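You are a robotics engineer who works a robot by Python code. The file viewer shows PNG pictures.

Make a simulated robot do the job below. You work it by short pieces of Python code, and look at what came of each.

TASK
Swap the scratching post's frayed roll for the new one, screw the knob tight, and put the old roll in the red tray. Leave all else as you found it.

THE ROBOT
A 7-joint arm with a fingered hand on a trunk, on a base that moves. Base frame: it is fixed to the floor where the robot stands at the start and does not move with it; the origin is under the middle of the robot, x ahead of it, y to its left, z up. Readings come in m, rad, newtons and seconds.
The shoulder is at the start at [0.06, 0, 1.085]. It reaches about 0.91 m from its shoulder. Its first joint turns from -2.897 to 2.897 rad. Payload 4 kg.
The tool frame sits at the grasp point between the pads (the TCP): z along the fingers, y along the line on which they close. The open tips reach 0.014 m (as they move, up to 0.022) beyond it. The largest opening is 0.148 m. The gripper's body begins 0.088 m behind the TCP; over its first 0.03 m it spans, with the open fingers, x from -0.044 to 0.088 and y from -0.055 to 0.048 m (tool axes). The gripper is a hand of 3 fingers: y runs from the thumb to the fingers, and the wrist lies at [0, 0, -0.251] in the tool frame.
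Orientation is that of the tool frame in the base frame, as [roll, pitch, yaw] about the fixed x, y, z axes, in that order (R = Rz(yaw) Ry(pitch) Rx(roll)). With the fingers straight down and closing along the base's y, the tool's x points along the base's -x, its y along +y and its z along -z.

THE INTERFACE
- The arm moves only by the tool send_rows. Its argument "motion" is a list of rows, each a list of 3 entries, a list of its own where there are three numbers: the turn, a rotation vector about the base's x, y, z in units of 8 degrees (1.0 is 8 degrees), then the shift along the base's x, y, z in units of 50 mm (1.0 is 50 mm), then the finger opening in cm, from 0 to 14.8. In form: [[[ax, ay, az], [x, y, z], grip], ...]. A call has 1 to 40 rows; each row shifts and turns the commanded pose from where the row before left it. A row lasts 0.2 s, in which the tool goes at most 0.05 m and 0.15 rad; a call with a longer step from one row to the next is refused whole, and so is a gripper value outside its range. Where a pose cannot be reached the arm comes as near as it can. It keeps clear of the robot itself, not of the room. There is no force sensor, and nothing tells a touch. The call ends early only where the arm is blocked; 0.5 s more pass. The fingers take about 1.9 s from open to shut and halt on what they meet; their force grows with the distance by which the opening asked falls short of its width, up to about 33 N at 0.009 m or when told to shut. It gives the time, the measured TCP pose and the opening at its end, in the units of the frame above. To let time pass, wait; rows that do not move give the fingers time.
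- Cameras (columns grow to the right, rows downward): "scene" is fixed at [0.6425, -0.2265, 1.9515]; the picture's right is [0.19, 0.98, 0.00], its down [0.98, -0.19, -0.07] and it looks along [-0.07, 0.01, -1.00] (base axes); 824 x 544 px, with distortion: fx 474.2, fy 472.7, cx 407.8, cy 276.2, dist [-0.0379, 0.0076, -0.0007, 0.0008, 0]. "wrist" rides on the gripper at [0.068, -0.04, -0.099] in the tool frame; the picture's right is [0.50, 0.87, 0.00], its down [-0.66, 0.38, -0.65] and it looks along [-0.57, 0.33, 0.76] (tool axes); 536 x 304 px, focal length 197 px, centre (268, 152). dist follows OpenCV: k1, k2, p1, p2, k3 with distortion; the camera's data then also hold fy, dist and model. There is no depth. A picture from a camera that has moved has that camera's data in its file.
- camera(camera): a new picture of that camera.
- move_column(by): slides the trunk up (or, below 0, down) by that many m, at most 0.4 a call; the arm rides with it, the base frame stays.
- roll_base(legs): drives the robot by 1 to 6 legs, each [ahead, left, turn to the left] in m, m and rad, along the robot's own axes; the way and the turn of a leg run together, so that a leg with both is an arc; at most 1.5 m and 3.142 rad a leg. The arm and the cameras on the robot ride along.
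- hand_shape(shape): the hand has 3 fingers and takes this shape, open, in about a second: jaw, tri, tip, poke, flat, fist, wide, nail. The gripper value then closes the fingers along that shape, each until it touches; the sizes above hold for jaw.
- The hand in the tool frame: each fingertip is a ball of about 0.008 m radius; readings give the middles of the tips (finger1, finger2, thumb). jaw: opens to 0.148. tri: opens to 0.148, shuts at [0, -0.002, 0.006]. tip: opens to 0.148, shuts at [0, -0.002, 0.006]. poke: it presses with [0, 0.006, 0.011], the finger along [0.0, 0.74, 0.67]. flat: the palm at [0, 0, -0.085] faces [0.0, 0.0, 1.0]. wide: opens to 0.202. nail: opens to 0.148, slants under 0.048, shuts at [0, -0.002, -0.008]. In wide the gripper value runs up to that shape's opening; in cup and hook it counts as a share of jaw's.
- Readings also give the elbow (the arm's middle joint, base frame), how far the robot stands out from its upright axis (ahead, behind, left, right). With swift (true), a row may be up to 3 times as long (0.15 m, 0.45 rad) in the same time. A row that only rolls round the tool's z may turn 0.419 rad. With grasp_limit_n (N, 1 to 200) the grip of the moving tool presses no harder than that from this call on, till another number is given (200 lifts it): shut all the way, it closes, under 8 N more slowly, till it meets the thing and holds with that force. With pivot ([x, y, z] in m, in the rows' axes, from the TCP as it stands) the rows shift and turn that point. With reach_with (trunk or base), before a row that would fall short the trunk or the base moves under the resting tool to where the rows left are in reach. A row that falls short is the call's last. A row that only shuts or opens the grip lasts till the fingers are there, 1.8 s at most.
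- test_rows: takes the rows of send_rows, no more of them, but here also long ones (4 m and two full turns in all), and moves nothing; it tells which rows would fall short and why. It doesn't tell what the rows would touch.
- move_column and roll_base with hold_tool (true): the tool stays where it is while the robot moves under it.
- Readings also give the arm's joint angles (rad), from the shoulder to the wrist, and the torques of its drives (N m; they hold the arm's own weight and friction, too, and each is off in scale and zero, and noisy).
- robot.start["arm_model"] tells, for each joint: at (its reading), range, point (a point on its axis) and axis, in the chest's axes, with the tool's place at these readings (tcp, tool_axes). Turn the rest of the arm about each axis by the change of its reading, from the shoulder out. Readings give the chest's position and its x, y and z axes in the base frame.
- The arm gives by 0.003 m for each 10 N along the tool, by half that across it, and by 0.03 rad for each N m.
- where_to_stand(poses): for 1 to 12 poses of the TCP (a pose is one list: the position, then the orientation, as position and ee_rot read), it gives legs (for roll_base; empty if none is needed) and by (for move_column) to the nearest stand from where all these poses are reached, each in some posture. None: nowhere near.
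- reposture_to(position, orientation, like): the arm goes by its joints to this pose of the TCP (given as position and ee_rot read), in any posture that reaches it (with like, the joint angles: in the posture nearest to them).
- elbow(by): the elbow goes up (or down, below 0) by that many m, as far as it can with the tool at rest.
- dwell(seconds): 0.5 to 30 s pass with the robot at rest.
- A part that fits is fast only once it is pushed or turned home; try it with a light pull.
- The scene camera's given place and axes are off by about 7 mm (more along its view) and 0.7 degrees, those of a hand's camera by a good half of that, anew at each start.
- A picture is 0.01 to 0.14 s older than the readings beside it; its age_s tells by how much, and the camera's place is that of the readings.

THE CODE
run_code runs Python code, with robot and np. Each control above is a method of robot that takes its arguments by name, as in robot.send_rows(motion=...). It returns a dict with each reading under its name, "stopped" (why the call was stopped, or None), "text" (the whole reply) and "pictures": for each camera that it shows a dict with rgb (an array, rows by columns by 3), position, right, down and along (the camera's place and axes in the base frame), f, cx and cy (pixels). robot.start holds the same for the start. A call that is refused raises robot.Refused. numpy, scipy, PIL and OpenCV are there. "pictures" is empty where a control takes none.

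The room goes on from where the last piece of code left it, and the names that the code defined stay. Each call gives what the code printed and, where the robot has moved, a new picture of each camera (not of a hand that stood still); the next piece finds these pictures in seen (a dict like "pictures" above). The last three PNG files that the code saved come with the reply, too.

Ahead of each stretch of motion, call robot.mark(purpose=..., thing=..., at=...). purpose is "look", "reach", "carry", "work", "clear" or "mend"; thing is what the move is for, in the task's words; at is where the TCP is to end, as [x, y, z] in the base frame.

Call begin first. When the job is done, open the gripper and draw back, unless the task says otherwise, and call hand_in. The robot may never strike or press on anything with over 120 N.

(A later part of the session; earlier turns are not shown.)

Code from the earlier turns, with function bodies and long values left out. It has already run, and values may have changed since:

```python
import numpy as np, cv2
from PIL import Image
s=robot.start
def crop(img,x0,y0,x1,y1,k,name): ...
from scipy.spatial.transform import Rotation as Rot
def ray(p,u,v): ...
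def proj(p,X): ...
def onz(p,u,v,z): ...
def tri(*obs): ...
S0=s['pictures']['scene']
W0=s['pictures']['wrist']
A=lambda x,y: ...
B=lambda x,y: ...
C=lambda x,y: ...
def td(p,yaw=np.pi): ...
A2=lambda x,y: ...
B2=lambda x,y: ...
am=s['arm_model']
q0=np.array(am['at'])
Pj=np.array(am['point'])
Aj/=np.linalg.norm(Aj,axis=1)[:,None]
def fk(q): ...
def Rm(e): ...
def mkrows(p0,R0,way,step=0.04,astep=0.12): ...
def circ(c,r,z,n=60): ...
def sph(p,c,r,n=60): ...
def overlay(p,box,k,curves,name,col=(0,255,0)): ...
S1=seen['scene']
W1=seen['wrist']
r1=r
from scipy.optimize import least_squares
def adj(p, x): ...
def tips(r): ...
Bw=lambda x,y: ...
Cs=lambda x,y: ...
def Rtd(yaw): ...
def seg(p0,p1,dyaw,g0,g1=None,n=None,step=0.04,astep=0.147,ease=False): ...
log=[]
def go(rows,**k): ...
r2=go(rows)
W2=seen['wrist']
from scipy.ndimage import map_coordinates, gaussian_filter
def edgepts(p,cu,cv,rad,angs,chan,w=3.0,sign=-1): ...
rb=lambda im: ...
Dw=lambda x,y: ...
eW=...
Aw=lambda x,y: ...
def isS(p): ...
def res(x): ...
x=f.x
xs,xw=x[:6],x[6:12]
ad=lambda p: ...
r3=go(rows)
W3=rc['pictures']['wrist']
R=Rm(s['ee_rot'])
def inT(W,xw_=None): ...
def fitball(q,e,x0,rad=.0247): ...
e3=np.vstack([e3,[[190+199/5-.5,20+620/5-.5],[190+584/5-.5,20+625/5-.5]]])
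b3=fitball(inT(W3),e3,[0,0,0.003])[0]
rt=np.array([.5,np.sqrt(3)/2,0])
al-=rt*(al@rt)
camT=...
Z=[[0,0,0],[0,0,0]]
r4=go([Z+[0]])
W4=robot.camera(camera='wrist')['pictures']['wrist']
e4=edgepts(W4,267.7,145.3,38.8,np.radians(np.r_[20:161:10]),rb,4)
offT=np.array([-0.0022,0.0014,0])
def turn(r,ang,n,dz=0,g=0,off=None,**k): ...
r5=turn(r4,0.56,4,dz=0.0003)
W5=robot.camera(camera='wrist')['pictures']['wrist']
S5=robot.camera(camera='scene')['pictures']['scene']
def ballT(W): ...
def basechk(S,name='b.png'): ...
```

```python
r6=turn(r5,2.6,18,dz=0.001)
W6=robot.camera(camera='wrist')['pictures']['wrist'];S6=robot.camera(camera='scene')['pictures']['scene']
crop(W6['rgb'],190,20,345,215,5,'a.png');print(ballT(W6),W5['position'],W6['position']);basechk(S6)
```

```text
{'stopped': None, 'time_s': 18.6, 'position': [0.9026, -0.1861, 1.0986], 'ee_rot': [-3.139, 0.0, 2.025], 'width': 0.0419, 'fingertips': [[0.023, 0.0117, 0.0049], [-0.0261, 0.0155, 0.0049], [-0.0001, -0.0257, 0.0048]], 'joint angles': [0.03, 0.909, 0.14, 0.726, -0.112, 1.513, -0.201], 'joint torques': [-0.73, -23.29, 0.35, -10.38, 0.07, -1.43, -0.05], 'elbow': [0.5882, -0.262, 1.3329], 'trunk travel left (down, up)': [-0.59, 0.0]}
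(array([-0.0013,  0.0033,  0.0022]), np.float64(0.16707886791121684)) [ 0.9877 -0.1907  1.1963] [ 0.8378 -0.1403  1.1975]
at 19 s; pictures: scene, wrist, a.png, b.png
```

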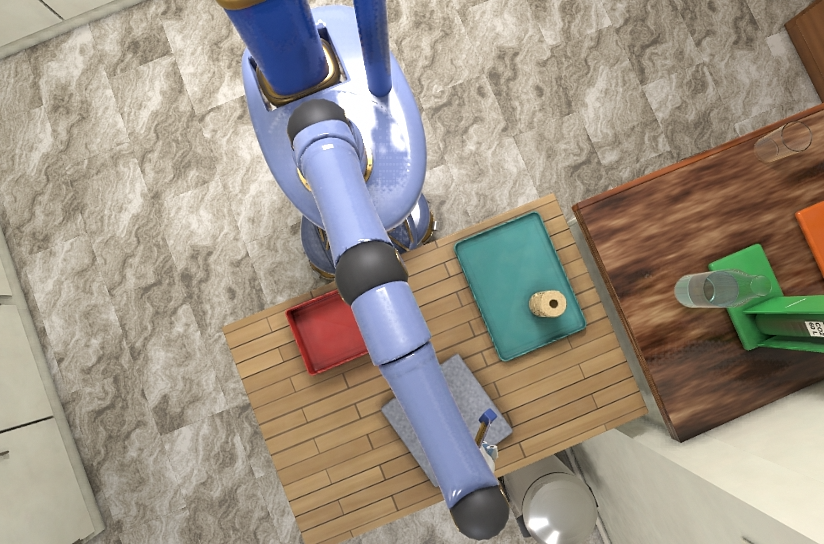

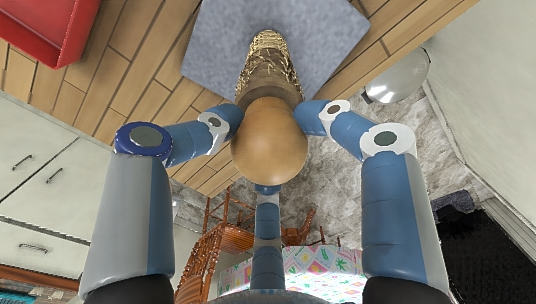

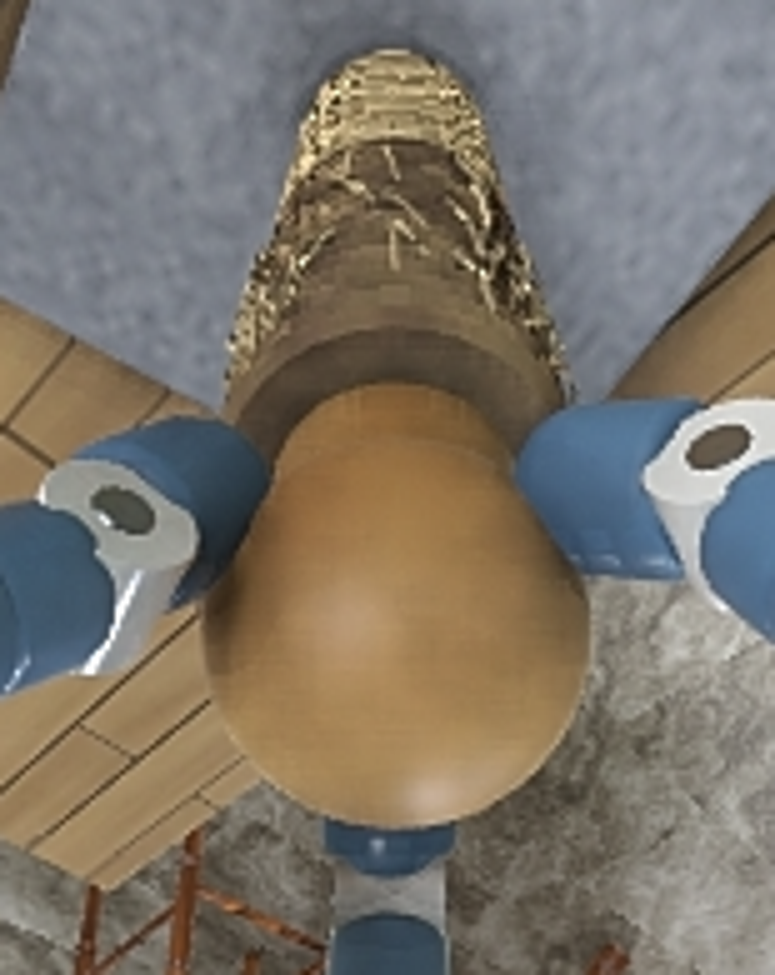

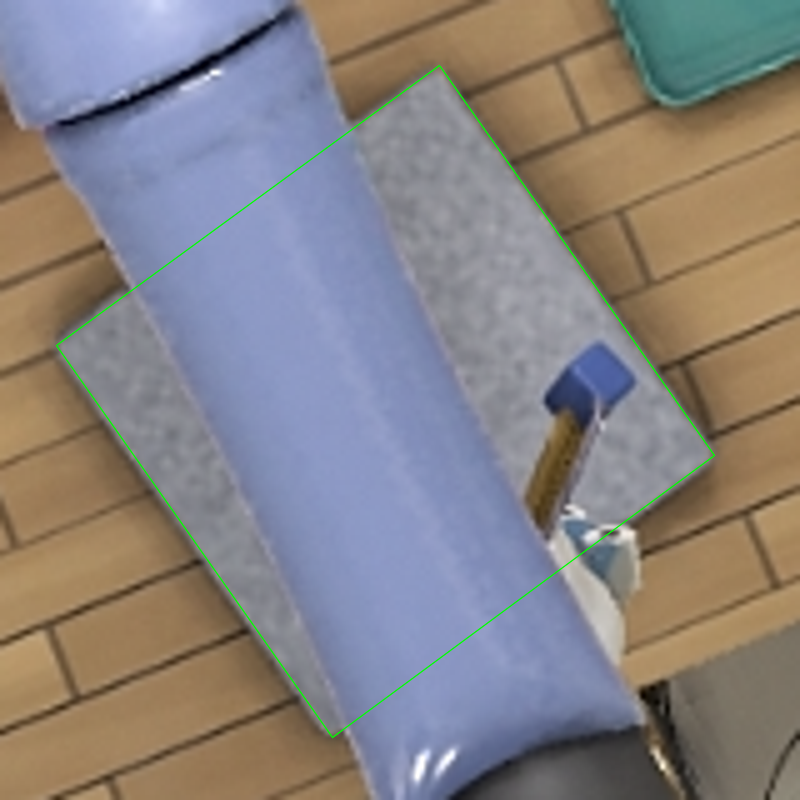

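```python
def grain(W,box=(228,90,310,190),k=6):
    x0,y0,x1,y1=box
    im=W['rgb'].astype(float).mean(2);d=np.log(im+5);d=gaussian_filter(d,.6)-gaussian_filter(d,4)
    d=np.clip(128+d[y0:y1,x0:x1]*2500,0,255).astype(np.uint8)
    return cv2.resize(d,None,fx=k,fy=k,interpolation=cv2.INTER_CUBIC)
Image.fromarray(np.hstack([grain(W) for W in(W4,W5,W6)])).save('a.png')
```

```text
at 19 s; pictures: a.png
```

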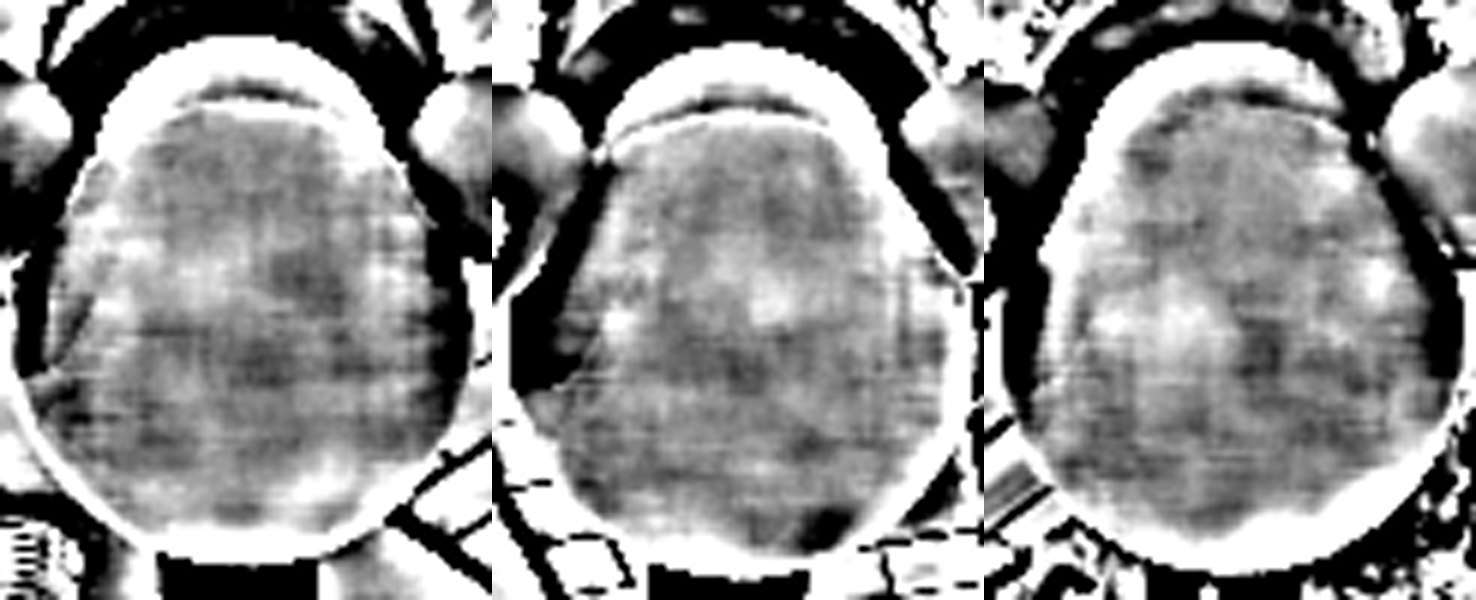

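```python
def turn(r,ang,n,d=(0,0,0),g=0,off=None,**k):
    off=offT if off is None else off
    pv=Rm(r['ee_rot'])@off
    rows=[[[0,0,float(np.degrees(ang)/8/n)],list(map(float,np.array(d)/0.05/n)),g] for i in range(n)]
    return go(rows,pivot=list(map(float,pv)),**k)
r7=turn(r6,2.75,19,d=(0.0012,0,0.0015))
W7=robot.camera(camera='wrist')['pictures']['wrist'];S7=robot.camera(camera='scene')['pictures']['scene']
crop(W7['rgb'],190,20,345,215,5,'a.png');print(ballT(W7),W7['position']);basechk(S7)
```

```text
{'stopped': None, 'time_s': 22.8, 'position': [0.9078, -0.1896, 1.0989], 'ee_rot': [3.134, -0.002, -1.508], 'width': 0.0412, 'fingertips': [[0.0224, 0.0148, 0.0051], [-0.0262, 0.0158, 0.0047], [-0.0003, -0.0239, 0.0042]], 'joint angles': [0.159, 0.981, 0.538, 0.658, -0.438, 1.581, -2.852], 'joint torques': [0.44, -26.45, 2.06, -10.27, -0.66, -0.69, -0.02], 'elbow': [0.5987, -0.2857, 1.3163], 'trunk travel left (down, up)': [-0.59, 0.0]}
(array([-0.0013,  0.0047,  0.002 ]), np.float64(0.9618960229275721)) [ 0.9532 -0.2558  1.1975]
at 23 s; pictures: scene, wrist, a.png, b.png
```

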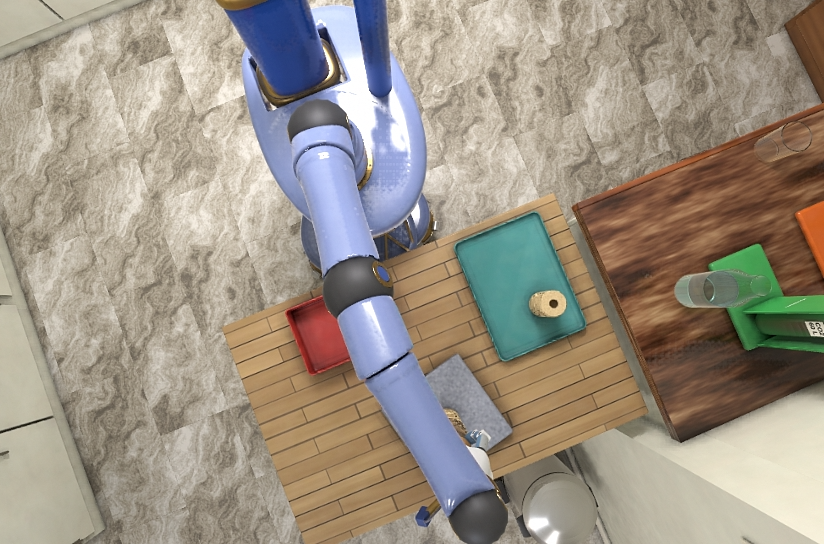

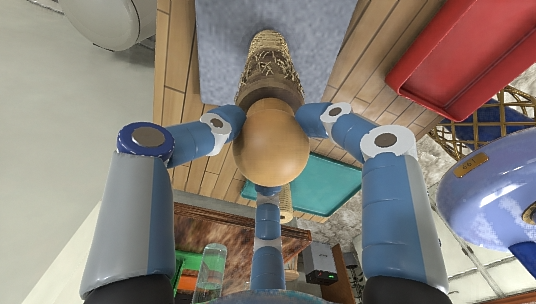

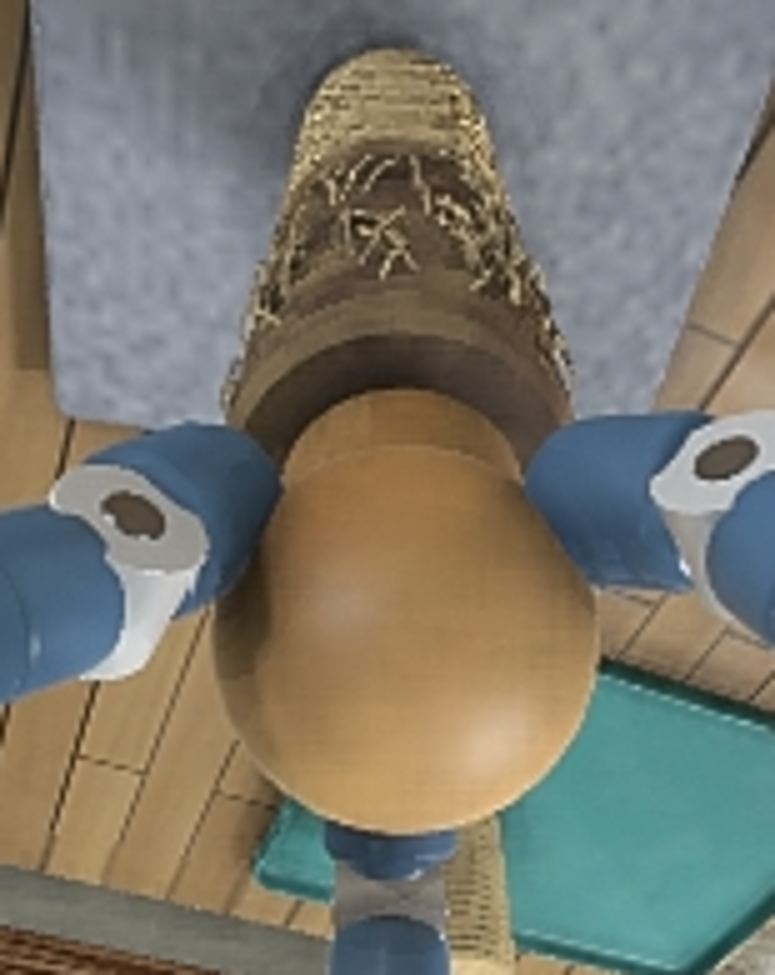

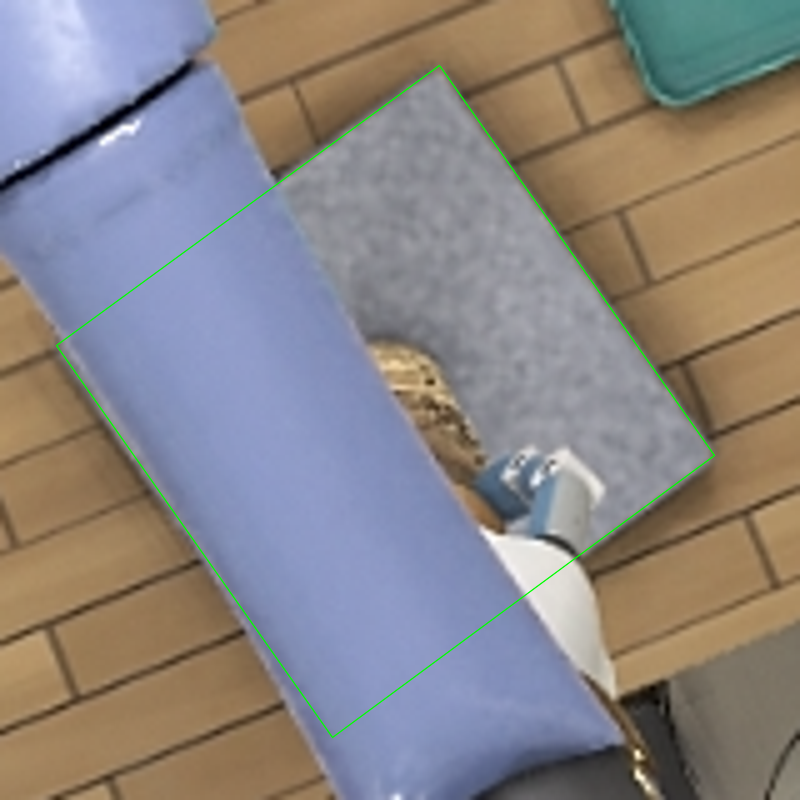

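```python
def roll(ang,g,n=None,rate=0.40):
    n=n or int(np.ceil(abs(ang)/rate))
    return [[[0,0,float(np.degrees(ang)/8/n)],[0,0,0],g] for i in range(n)]
def sh(d,g): return [[0,0,0],list(map(float,np.array(d)/0.05)),g]
rows=[Z+[6.4],sh((-0.0025,0.002,0),6.4)]+roll(-5.9,6.4)
r8=go(rows)
W8=robot.camera(camera='wrist')['pictures']['wrist']
crop(W8['rgb'],190,20,345,215,5,'a.png');print(ballT(W8),W8['position'])
```

```text
{'stopped': None, 'time_s': 27.7, 'position': [0.9055, -0.1876, 1.1026], 'ee_rot': [3.139, -0.001, -1.133], 'width': 0.0643, 'fingertips': [[0.0356, 0.0201, 0.006], [-0.0352, 0.0199, 0.0063], [0.0008, -0.0404, 0.0064]], 'joint angles': [-0.131, 0.942, -0.337, 0.674, 0.271, 1.557, 2.817], 'joint torques': [0.1, -19.91, -1.55, -6.73, 0.0, -0.05, 0.01], 'elbow': [0.5842, -0.2342, 1.3252], 'trunk travel left (down, up)': [-0.59, 0.0]}
(array([-0.0002,  0.0023,  0.0062]), np.float64(0.07722829687107265)) [ 0.971  -0.2317  1.2009]
at 28 s; pictures: scene, wrist, a.png
```

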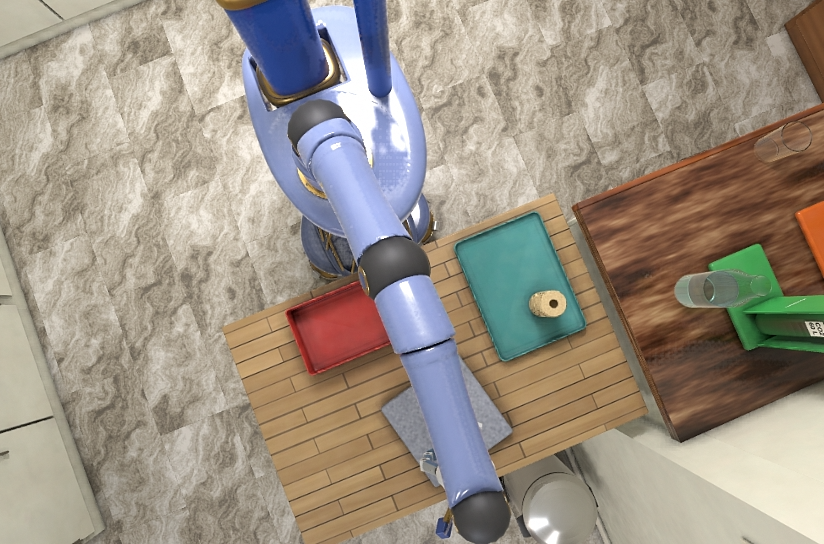

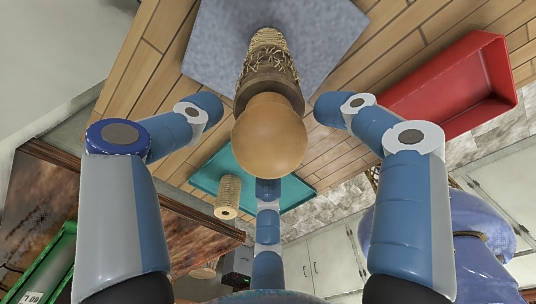

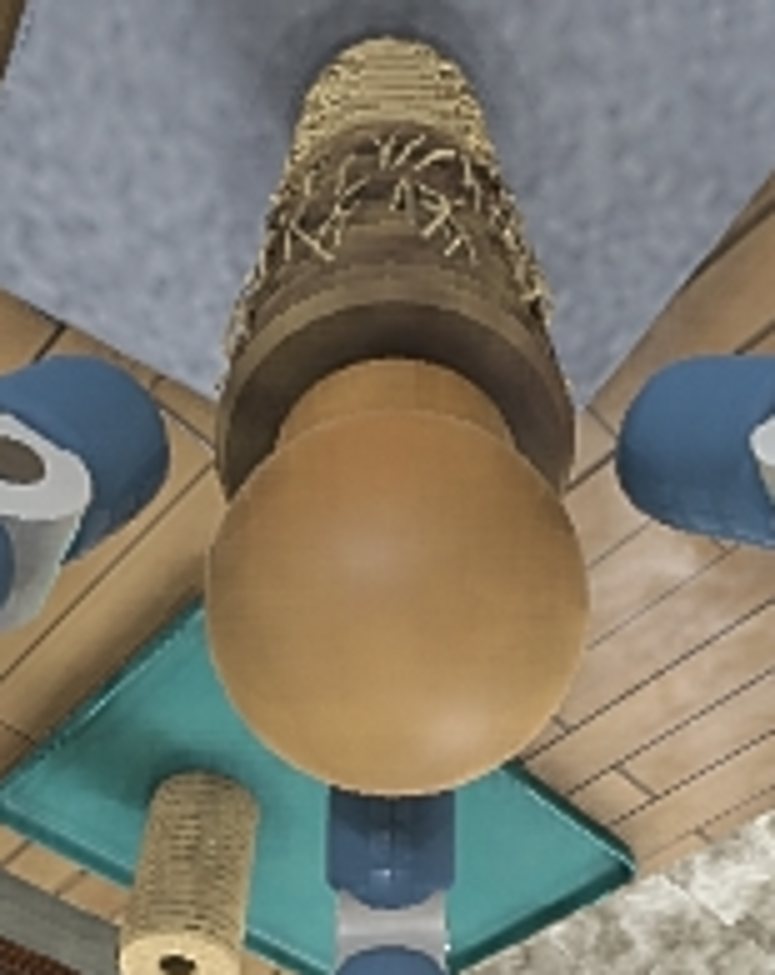

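```python
rows=[Z+[0],sh((0,0,0.0015),0)]+roll(5.95,0,rate=0.30)
r9=go(rows)
def offs(r):
    t=np.array(r['fingertips'])[:,:2];u=np.array([[.866,.5],[-.866,.5],[0,-1]])
    o=(2/3)*((t*u).sum(1)@u);return o,(Rm(r['ee_rot'])@np.r_[o,0])[:2]
W9=robot.camera(camera='wrist')['pictures']['wrist']
crop(W9['rgb'],190,20,345,215,5,'a.png');print(ballT(W9),W9['position'],offs(r9))
```

```text
{'stopped': None, 'time_s': 33.6, 'position': [0.9051, -0.1871, 1.1025], 'ee_rot': [3.136, -0.001, -1.454], 'width': 0.0435, 'fingertips': [[0.0255, 0.0135, 0.0052], [-0.0234, 0.0145, 0.0055], [-0.0004, -0.0271, 0.0051]], 'joint angles': [0.175, 0.976, 0.595, 0.681, -0.482, 1.58, -2.883], 'joint torques': [-0.29, -23.38, 2.8, -8.44, -0.23, -0.78, 0.0], 'elbow': [0.6015, -0.2885, 1.3205], 'trunk travel left (down, up)': [-0.59, 0.0]}
(array([ 0.0169, -0.0085, -0.0117]), np.float64(0.7835026539132586)) [ 0.9537 -0.2493  1.2024] (array([0.0008, 0.0007]), array([-0.0006, -0.0008]))
at 34 s; pictures: scene, wrist, a.png
```

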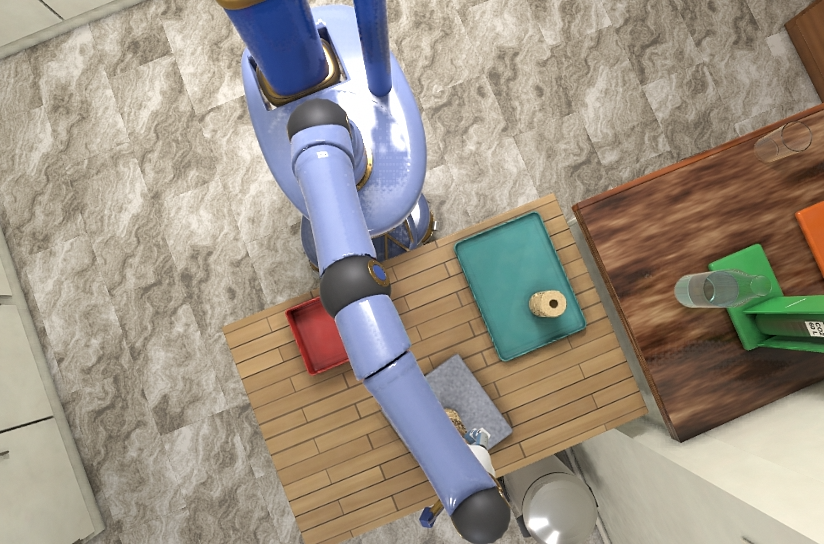

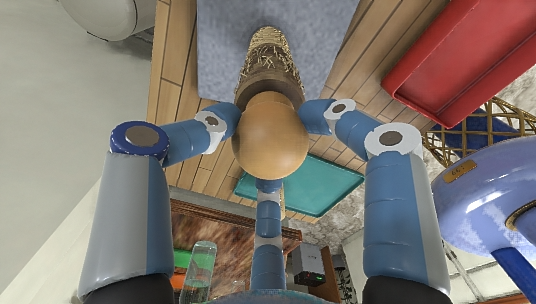

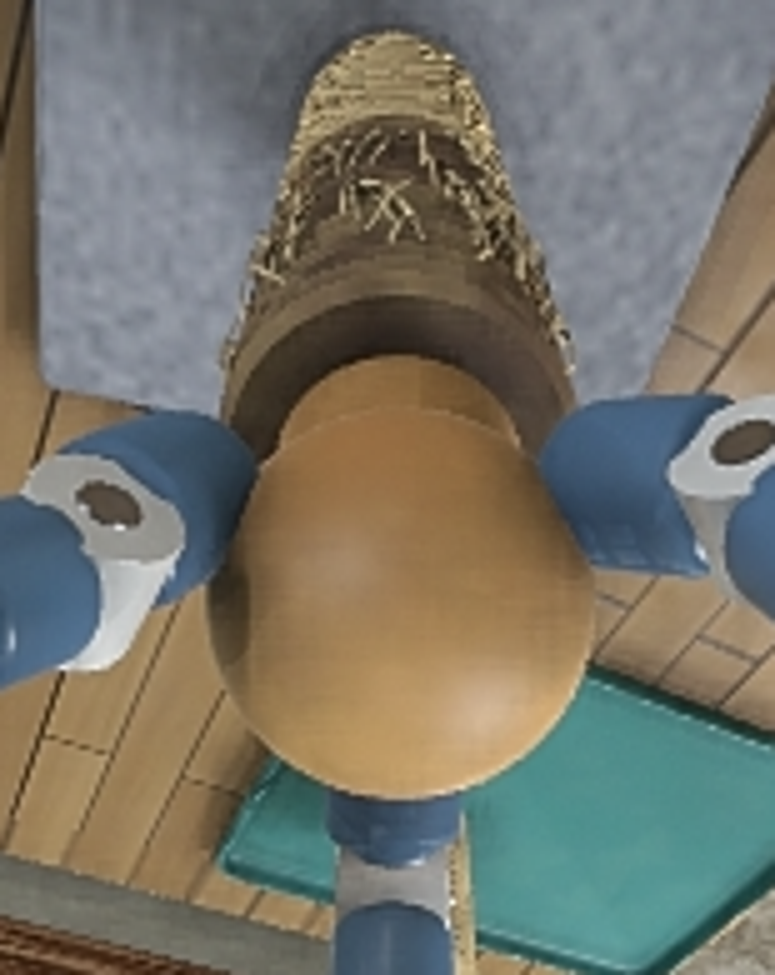

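```python
r10=go([sh((0,0,0.003),0)])
W10=robot.camera(camera='wrist')['pictures']['wrist']
crop(W10['rgb'],190,20,345,215,5,'a.png');print(W10['position'],offs(r10))
```

```text
{'stopped': None, 'time_s': 34.0, 'position': [0.9051, -0.1872, 1.1028], 'ee_rot': [3.134, 0.001, -1.454], 'width': 0.0435, 'fingertips': [[0.0255, 0.0135, 0.0052], [-0.0234, 0.0145, 0.0055], [-0.0004, -0.0271, 0.0051]], 'joint angles': [0.176, 0.974, 0.595, 0.682, -0.48, 1.58, -2.883], 'joint torques': [0.69, -27.88, 2.78, -9.8, -0.54, -0.87, 0.02], 'elbow': [0.6003, -0.2866, 1.3197], 'trunk travel left (down, up)': [-0.59, 0.0]}
[ 0.9539 -0.2494  1.2025] (array([0.0008, 0.0007]), array([-0.0006, -0.0008]))
at 34 s; pictures: scene, wrist, a.png
```

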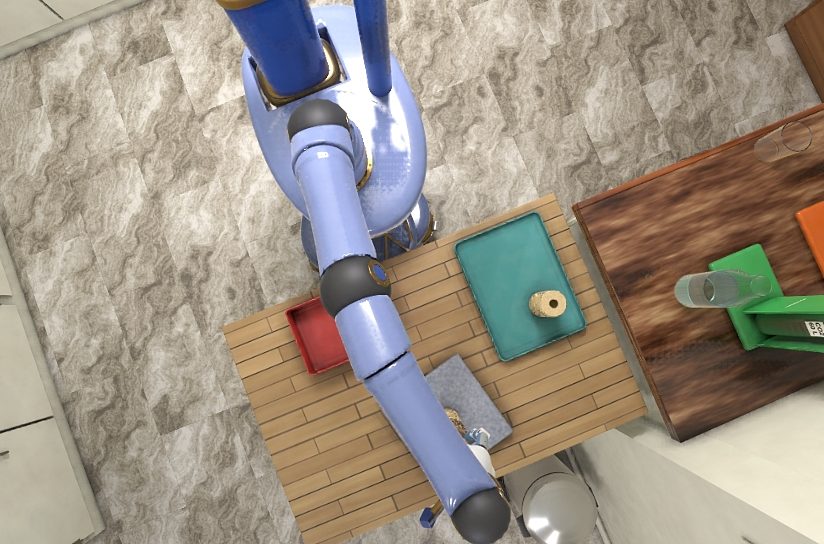

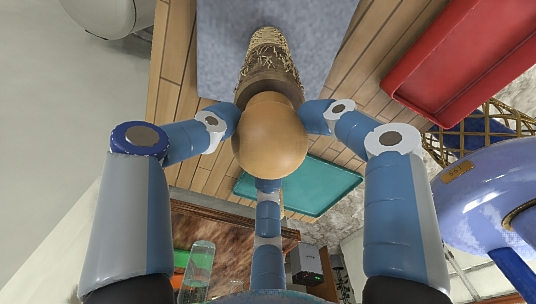

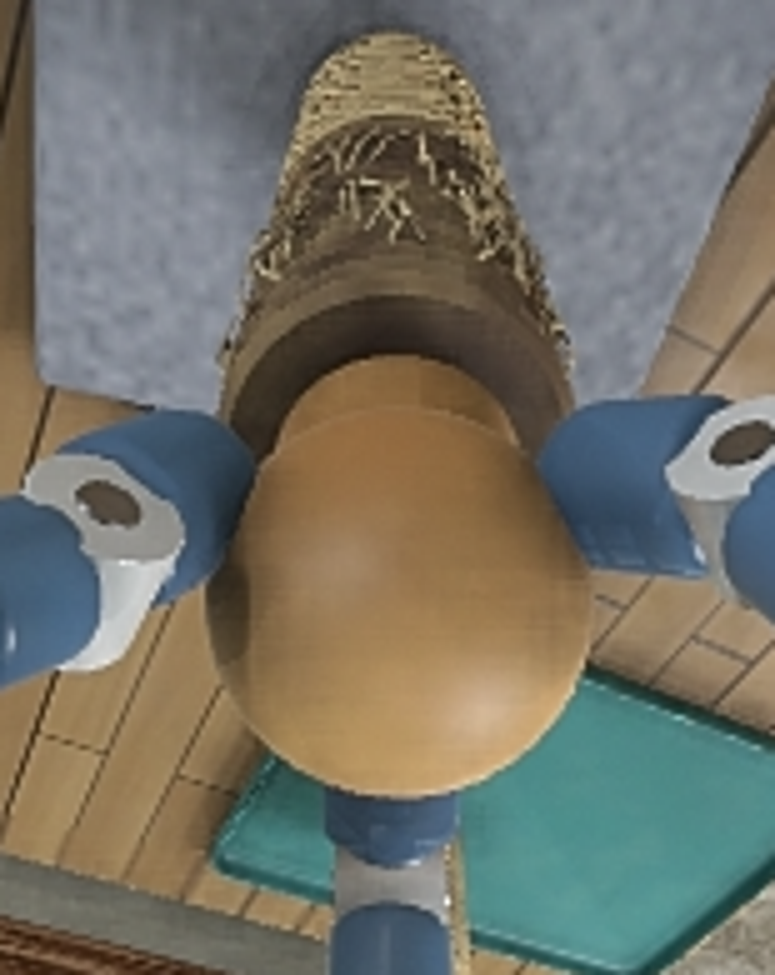

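```python
rows=[sh((0,0,-0.003),0),Z+[6.2]]+roll(-5.95,6.2)+[Z+[0],sh((0,0,0.003),0)]+roll(5.95,0,rate=0.30)
print(len(rows))
r11=go(rows)
W11=robot.camera(camera='wrist')['pictures']['wrist']
crop(W11['rgb'],190,20,345,215,5,'a.png');print(W11['position'],offs(r11))
```

```text
39
{'stopped': None, 'time_s': 44.1, 'position': [0.9071, -0.1872, 1.1073], 'ee_rot': [3.138, 0.002, -1.458], 'width': 0.0414, 'fingertips': [[0.0255, 0.0135, 0.0052], [-0.0254, 0.0157, 0.005], [-0.0004, -0.0249, 0.0048]], 'joint angles': [0.159, 0.977, 0.56, 0.648, -0.454, 1.595, -2.897], 'joint torques': [-0.45, -23.77, 2.52, -8.04, -0.06, -0.69, -0.04], 'elbow': [0.5986, -0.2854, 1.3179], 'trunk travel left (down, up)': [-0.59, 0.0]}
[ 0.9539 -0.251   1.2053] (array([-0.0006,  0.003 ]), array([-0.003 ,  0.0002]))
at 44 s; pictures: scene, wrist, a.png
```

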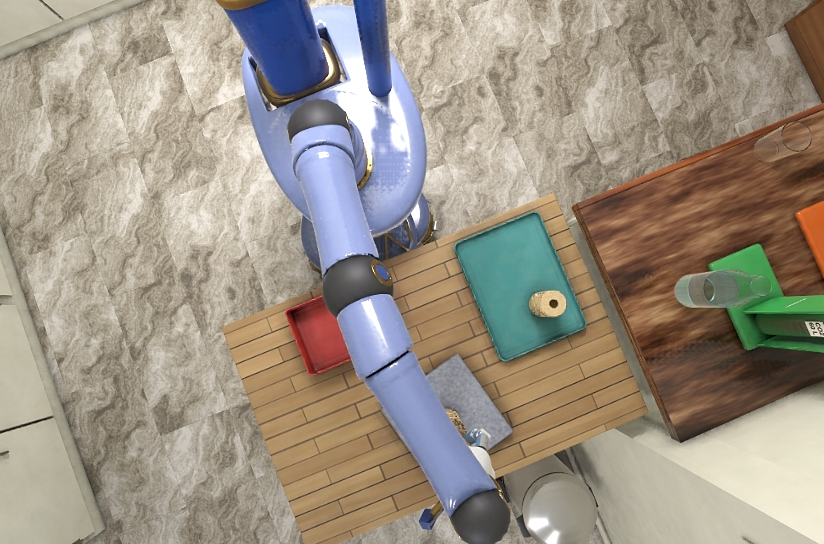

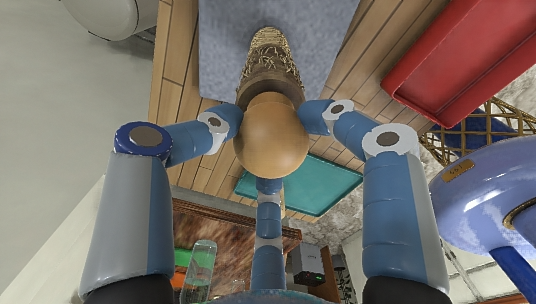

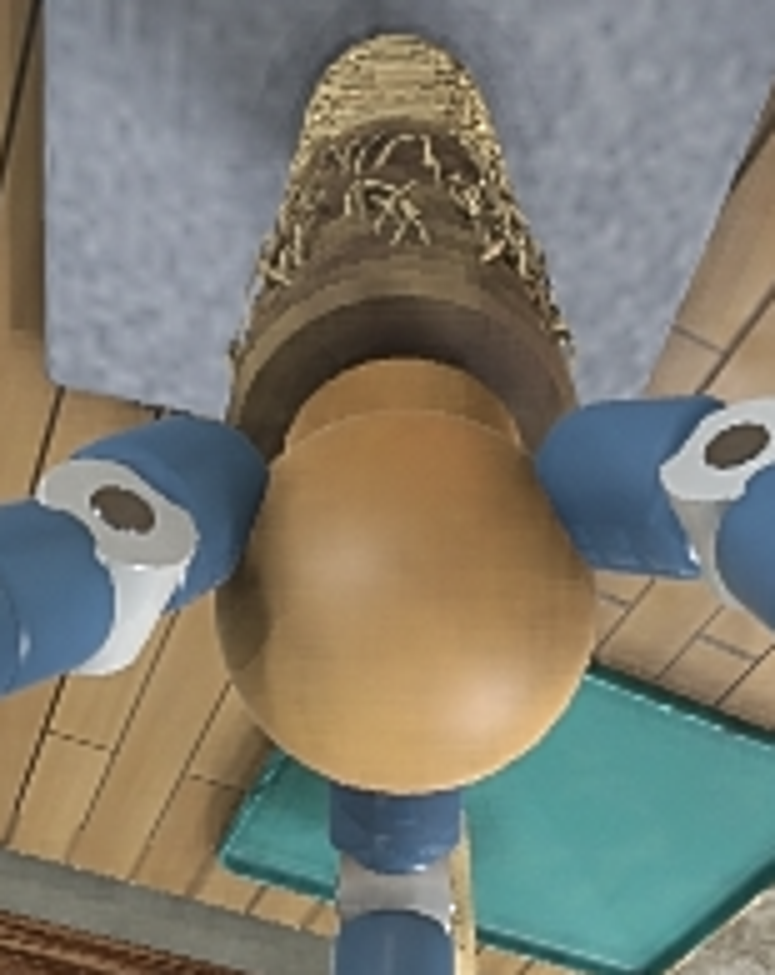

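```python
r12=go([sh((0,0,0.004),0),Z+[0]])
W12=robot.camera(camera='wrist')['pictures']['wrist']
crop(W12['rgb'],190,20,345,215,5,'a.png');print(W12['position'],offs(r12))
```

```text
{'stopped': None, 'time_s': 44.7, 'position': [0.907, -0.1874, 1.1076], 'ee_rot': [3.136, 0.001, -1.46], 'width': 0.0414, 'fingertips': [[0.0255, 0.0135, 0.0052], [-0.0254, 0.0157, 0.005], [-0.0004, -0.0249, 0.0048]], 'joint angles': [0.161, 0.974, 0.56, 0.654, -0.454, 1.593, -2.896], 'joint torques': [0.81, -28.21, 2.81, -9.87, -0.49, -0.14, 0.1], 'elbow': [0.5995, -0.2851, 1.3189], 'trunk travel left (down, up)': [-0.59, 0.0]}
[ 0.9539 -0.2512  1.2056] (array([-0.0006,  0.003 ]), array([-0.003 ,  0.0003]))
at 45 s; pictures: scene, wrist, a.png
```

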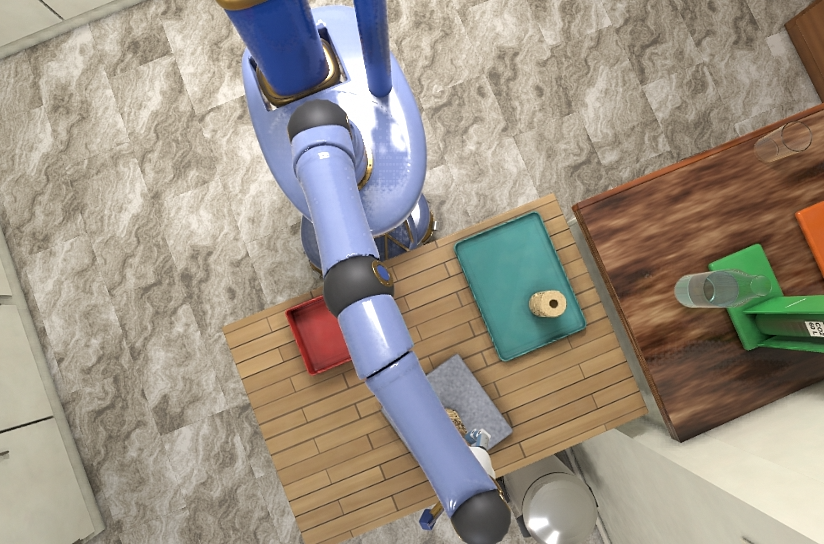

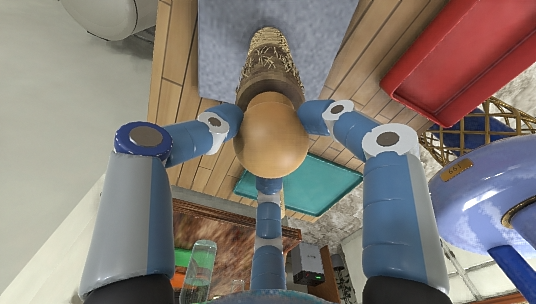

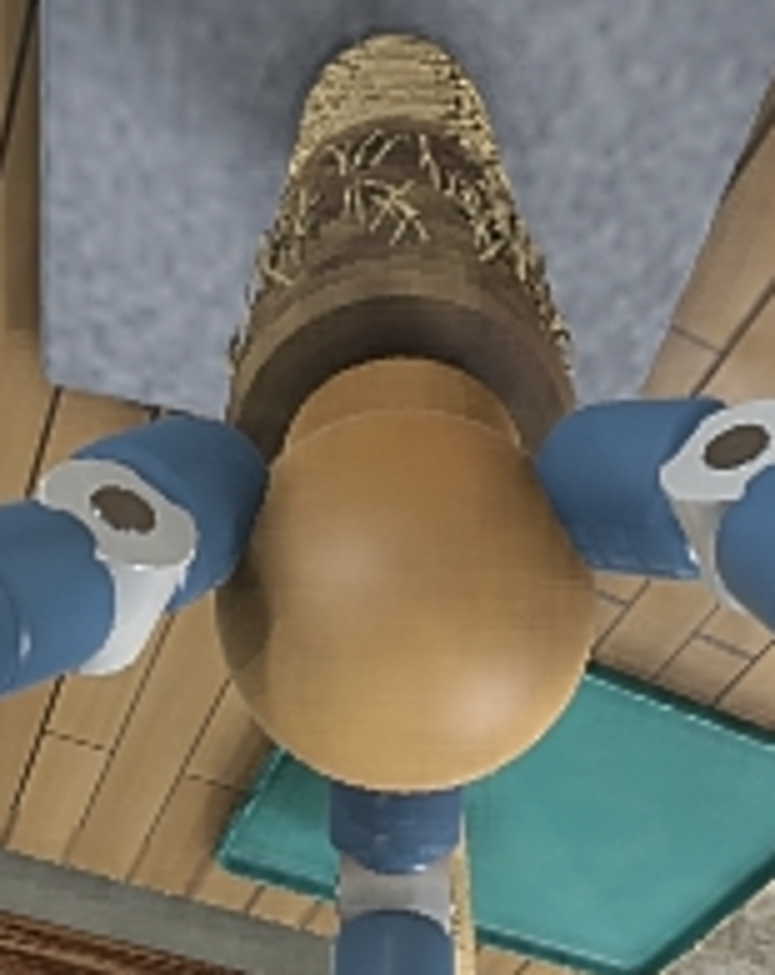

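```python
rows=[sh((0,0,-0.0055),0),Z+[6.2]]+roll(-5.95,6.2)+[Z+[0],sh((0,0,0.004),0)]+roll(5.95,0,rate=0.30)
r13=go(rows)
W13=robot.camera(camera='wrist')['pictures']['wrist']
crop(W13['rgb'],190,20,345,215,5,'a.png');print(W13['position'],offs(r13))
```

```text
{'stopped': None, 'time_s': 54.7, 'position': [0.9047, -0.1869, 1.1057], 'ee_rot': [3.138, 0.001, -1.455], 'width': 0.0419, 'fingertips': [[0.0258, 0.0142, 0.0055], [-0.0232, 0.0144, 0.0047], [-0.0006, -0.0267, 0.0056]], 'joint angles': [0.159, 0.972, 0.553, 0.654, -0.445, 1.595, -2.901], 'joint torques': [0.14, -26.25, 2.04, -10.27, -0.7, -0.95, -0.05], 'elbow': [0.5986, -0.2842, 1.3186], 'trunk travel left (down, up)': [-0.59, 0.0]}
[ 0.9559 -0.2507  1.2049] (array([0.0012, 0.0011]), array([-0.001 , -0.0014]))
at 55 s; pictures: scene, wrist, a.png
```

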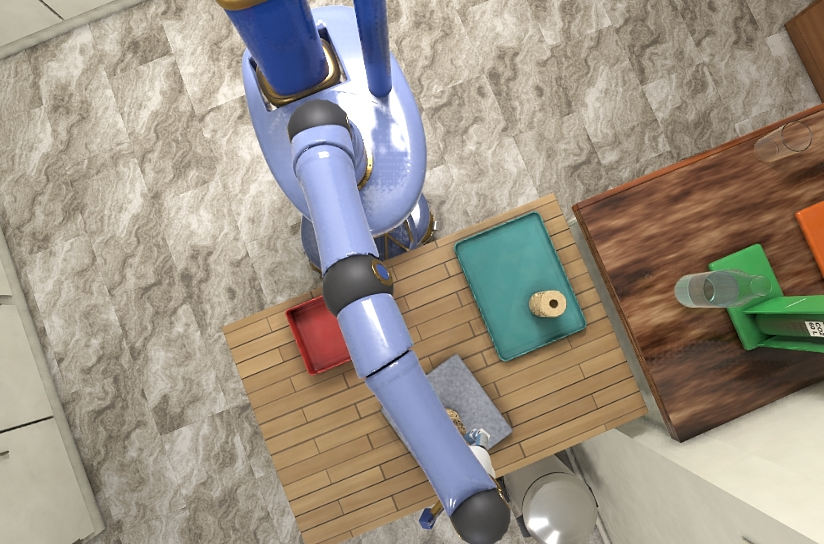

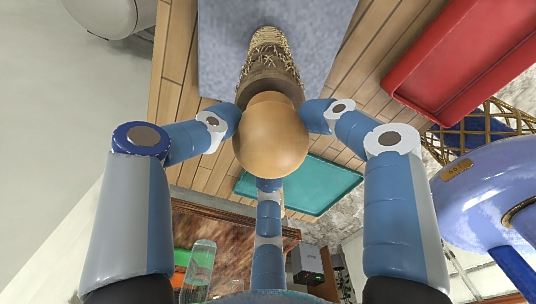

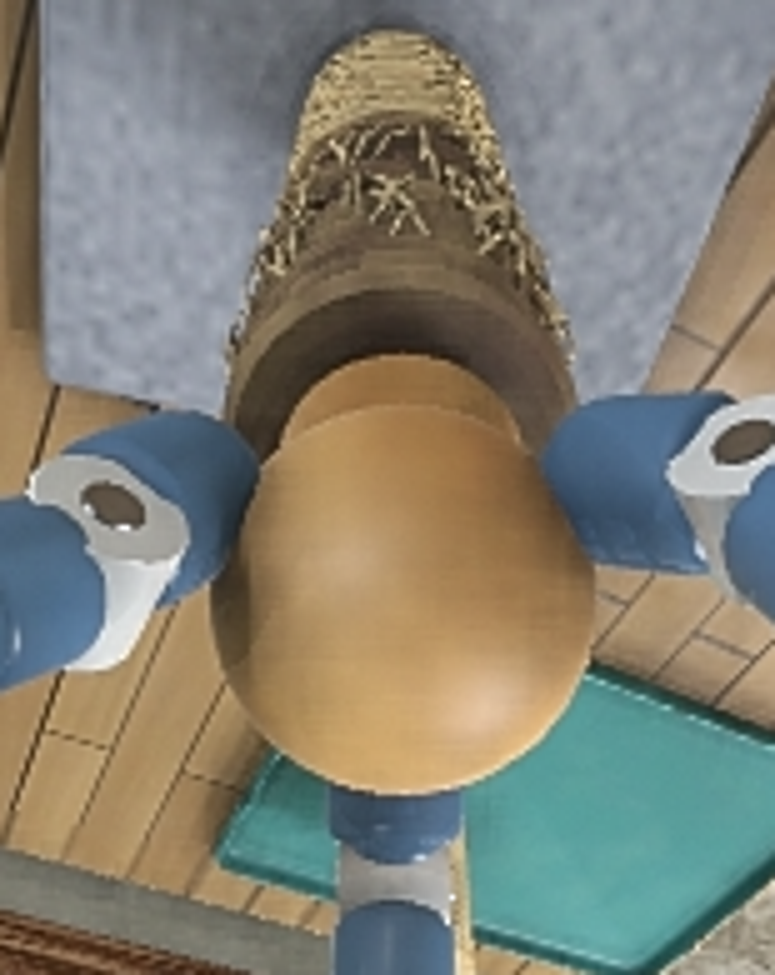

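```python
rows=[sh((0,0,-0.0029),0),Z+[6.2]]+roll(-5.95,6.2)+[Z+[0],sh((0,0,0.004),0)]+roll(5.95,0,rate=0.30)
r14=go(rows)
W14=robot.camera(camera='wrist')['pictures']['wrist']
crop(W14['rgb'],190,20,345,215,5,'a.png');print(W14['position'],offs(r14))
```

```text
{'stopped': None, 'time_s': 65.2, 'position': [0.9083, -0.1875, 1.1118], 'ee_rot': [-3.138, -0.004, -1.455], 'width': 0.0413, 'fingertips': [[0.0249, 0.0137, 0.0058], [-0.0257, 0.0152, 0.0053], [0.0004, -0.0242, 0.0036]], 'joint angles': [0.138, 0.956, 0.494, 0.648, -0.405, 1.59, -2.916], 'joint torques': [-1.67, -20.6, 2.47, -4.51, 1.23, 1.19, 0.07], 'elbow': [0.5966, -0.28, 1.3209], 'trunk travel left (down, up)': [-0.59, 0.0]}
[ 0.9549 -0.2501  1.2115] (array([-0.0008,  0.0033]), array([-0.0034,  0.0004]))
at 65 s; pictures: scene, wrist, a.png
```

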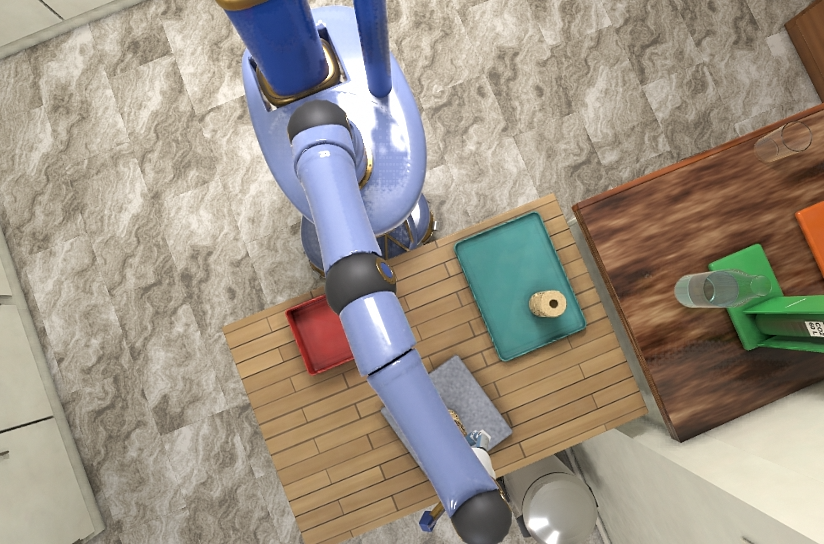

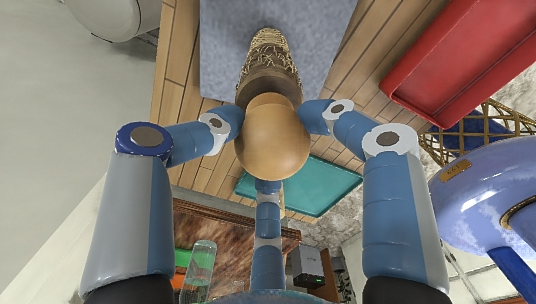

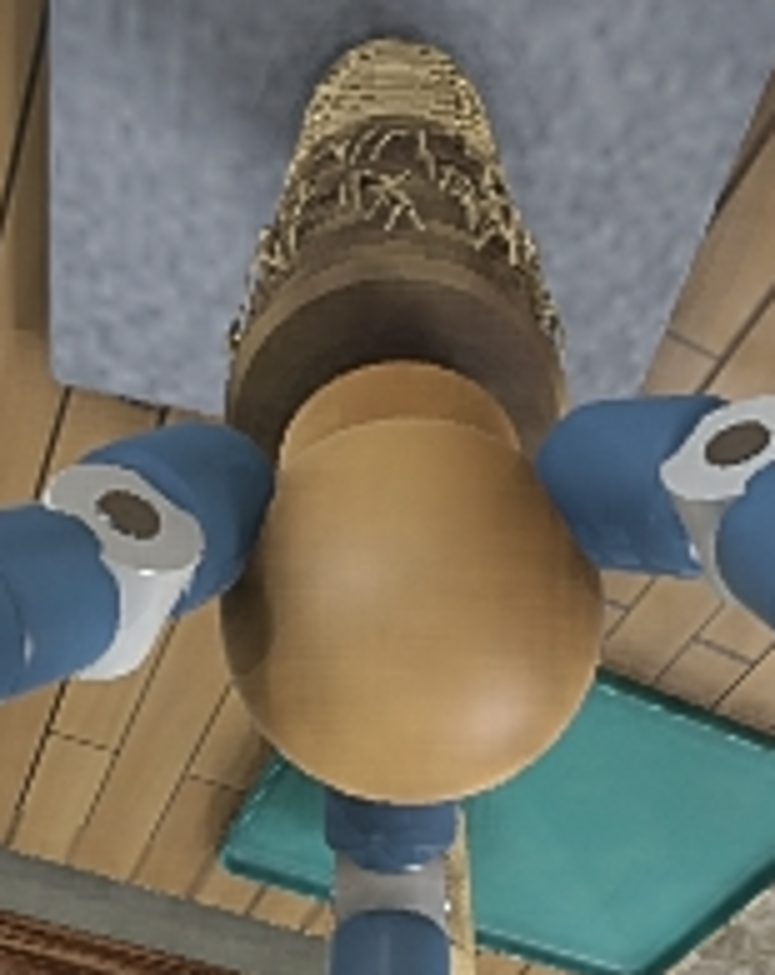

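```python
def axes(q):
    R=np.eye(3);t=np.zeros(3);pts=[];ax=[]
    for i in range(7):
        pts.append(R@Pj[i]+t);ax.append(R@Aj[i])
        Ri=Rot.from_rotvec(Aj[i]*(q[i]-q0[i])).as_matrix()
        t=R@(Pj[i]-Ri@Pj[i])+t;R=R@Ri
    return R@np.array(am['tcp'])+t,np.array(pts),np.array(ax),R
def latF(r,dz=0):
    Rc=np.array(r['chest axes']).T
    p,pts_,ax,_=axes(np.array(r['joint angles']));p=p+[0,0,dz]
    J=np.array([np.cross(ax[i],p-pts_[i]) for i in range(7)])@Rc.T
    tau=np.array(r['joint torques'])
    w=np.array([1/.5,1/.15,1/.15]);idx=[0,4,5]
    return np.linalg.lstsq(J[idx][:,:2]*w[:,None],tau[idx]*w,rcond=None)[0]
def fkb(r):
    p,R,_=fk(np.array(r['joint angles']));Rc=np.array(r['chest axes']).T
    return Rc@p+np.array(r['chest position'])
for r_ in log: print(latF(r_).round(1),np.array(r_['position']),fkb(r_),offs(r_)[1])
basechk(seen['scene'])
```

```text
[-0.  -0.4] [ 0.9007 -0.1881  1.1502] [ 0.9011 -0.1867  1.1498] [0.0006 0.0001]
[0.3 0.3] [ 0.9066 -0.1889  1.099 ] [ 0.9065 -0.1885  1.0986] [0.0005 0.0006]
[ 0.3 -0.2] [ 0.9069 -0.1884  1.0989] [ 0.9067 -0.1879  1.0982] [-0.0026  0.0015]
[ 1.9 -1.8] [ 0.9086 -0.1869  1.0978] [ 0.9073 -0.1861  1.0973] [-0.0037 -0.0002]
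[5.4 1.9] [ 0.9026 -0.1861  1.0986] [ 0.9023 -0.186   1.0986] [ 0.0026 -0.0017]
[ 3.4 -1. ] [ 0.9078 -0.1896  1.0989] [ 0.9079 -0.1904  1.0987] [-0.0033  0.002 ]
[ 0.2 -0. ] [ 0.9055 -0.1876  1.1026] [ 0.9056 -0.1871  1.1024] [-0.     -0.0003]
[3.2 0.6] [ 0.9051 -0.1871  1.1025] [ 0.9054 -0.1867  1.1041] [-0.0006 -0.0008]
[ 4.  -0.6] [ 0.9051 -0.1872  1.1028] [ 0.9057 -0.1865  1.1043] [-0.0006 -0.0008]
[2.6 0.9] [ 0.9071 -0.1872  1.1073] [ 0.9076 -0.1866  1.1071] [-0.003   0.0002]
[ 1.2 -1.5] [ 0.907  -0.1874  1.1076] [ 0.9072 -0.1876  1.106 ] [-0.003   0.0003]
[ 4.4 -0.6] [ 0.9047 -0.1869  1.1057] [ 0.9051 -0.1868  1.106 ] [-0.001  -0.0014]
[-6.   2.5] [ 0.9083 -0.1875  1.1118] [ 0.907  -0.1873  1.1124] [-0.0034  0.0004]
at 65 s; pictures: b.png
```

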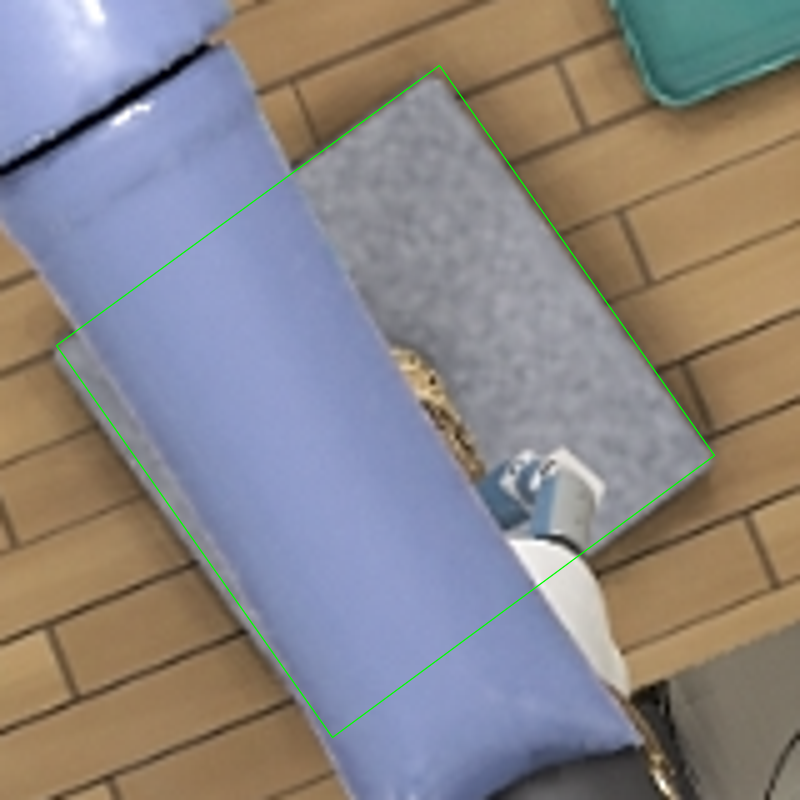

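```python
def footfit(S,verbose=True):
    q=ad(S);P=x[16:].reshape(-1,3)[[0,1,3,2]];c0=P.mean(0)
    im=gaussian_filter(rb(S['rgb'].astype(float)),.6);obs=[]
    for i in range(4):
        a,b=P[i],P[(i+1)%4];nrm=(a+b)/2-c0;nrm/=np.linalg.norm(nrm)
        for t in np.linspace(.06,.94,23):
            m=a+(b-a)*t;d=np.linspace(-.014,.014,57)
            uv=proj(q,m+np.outer(d,nrm));v=map_coordinates(im,[uv[:,1],uv[:,0]],order=1)
            if not(-28<v[:8].mean()<0 and v[-8:].mean()>25):continue
            lv=v[:8].mean()+14;j=np.argmax(v>lv)
            if j==0: continue
            dd=d[j-1]+(lv-v[j-1])/(v[j]-v[j-1])*(d[1]-d[0])
            obs.append((i,t,m-c0,nrm,dd))
    return obs
def footshift(S,ref):
    o=footfit(S);R_={(i,round(t,3)):dd for i,t,m,n,dd in ref}
    A_=[];b_=[]
    for i,t,m,n,dd in o:
        if (i,round(t,3)) in R_:
            A_.append([n[0],n[1],m[0]*n[1]-m[1]*n[0]]);b_.append(dd-R_[(i,round(t,3))])
    A_=np.array(A_);b_=np.array(b_)
    f=least_squares(lambda z:(A_@z-b_)*1000,[0,0,0],loss='soft_l1',f_scale=.3)
    return f.x,len(b_),np.median(np.abs(f.fun))
ref=footfit(S0);print(len(ref))
S14=seen['scene']
for S in(S1,S5,S6,S7,S14):print(footshift(S,ref))
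```

```text
86
(array([-0.0001, -0.    , -0.0004]), 86, np.float64(0.2934615731920258))
(array([-0.0001,  0.    ,  0.0004]), 62, np.float64(0.32689173212887807))
(array([0.0001, 0.    , 0.0004]), 56, np.float64(0.28055321955919865))
(array([0.0001, 0.0003, 0.0007]), 38, np.float64(0.1461342292369912))
(array([ 0.0023, -0.0008,  0.0051]), 41, np.float64(0.17625305089982313))
at 65 s; pictures: none, as the robot has not moved
```

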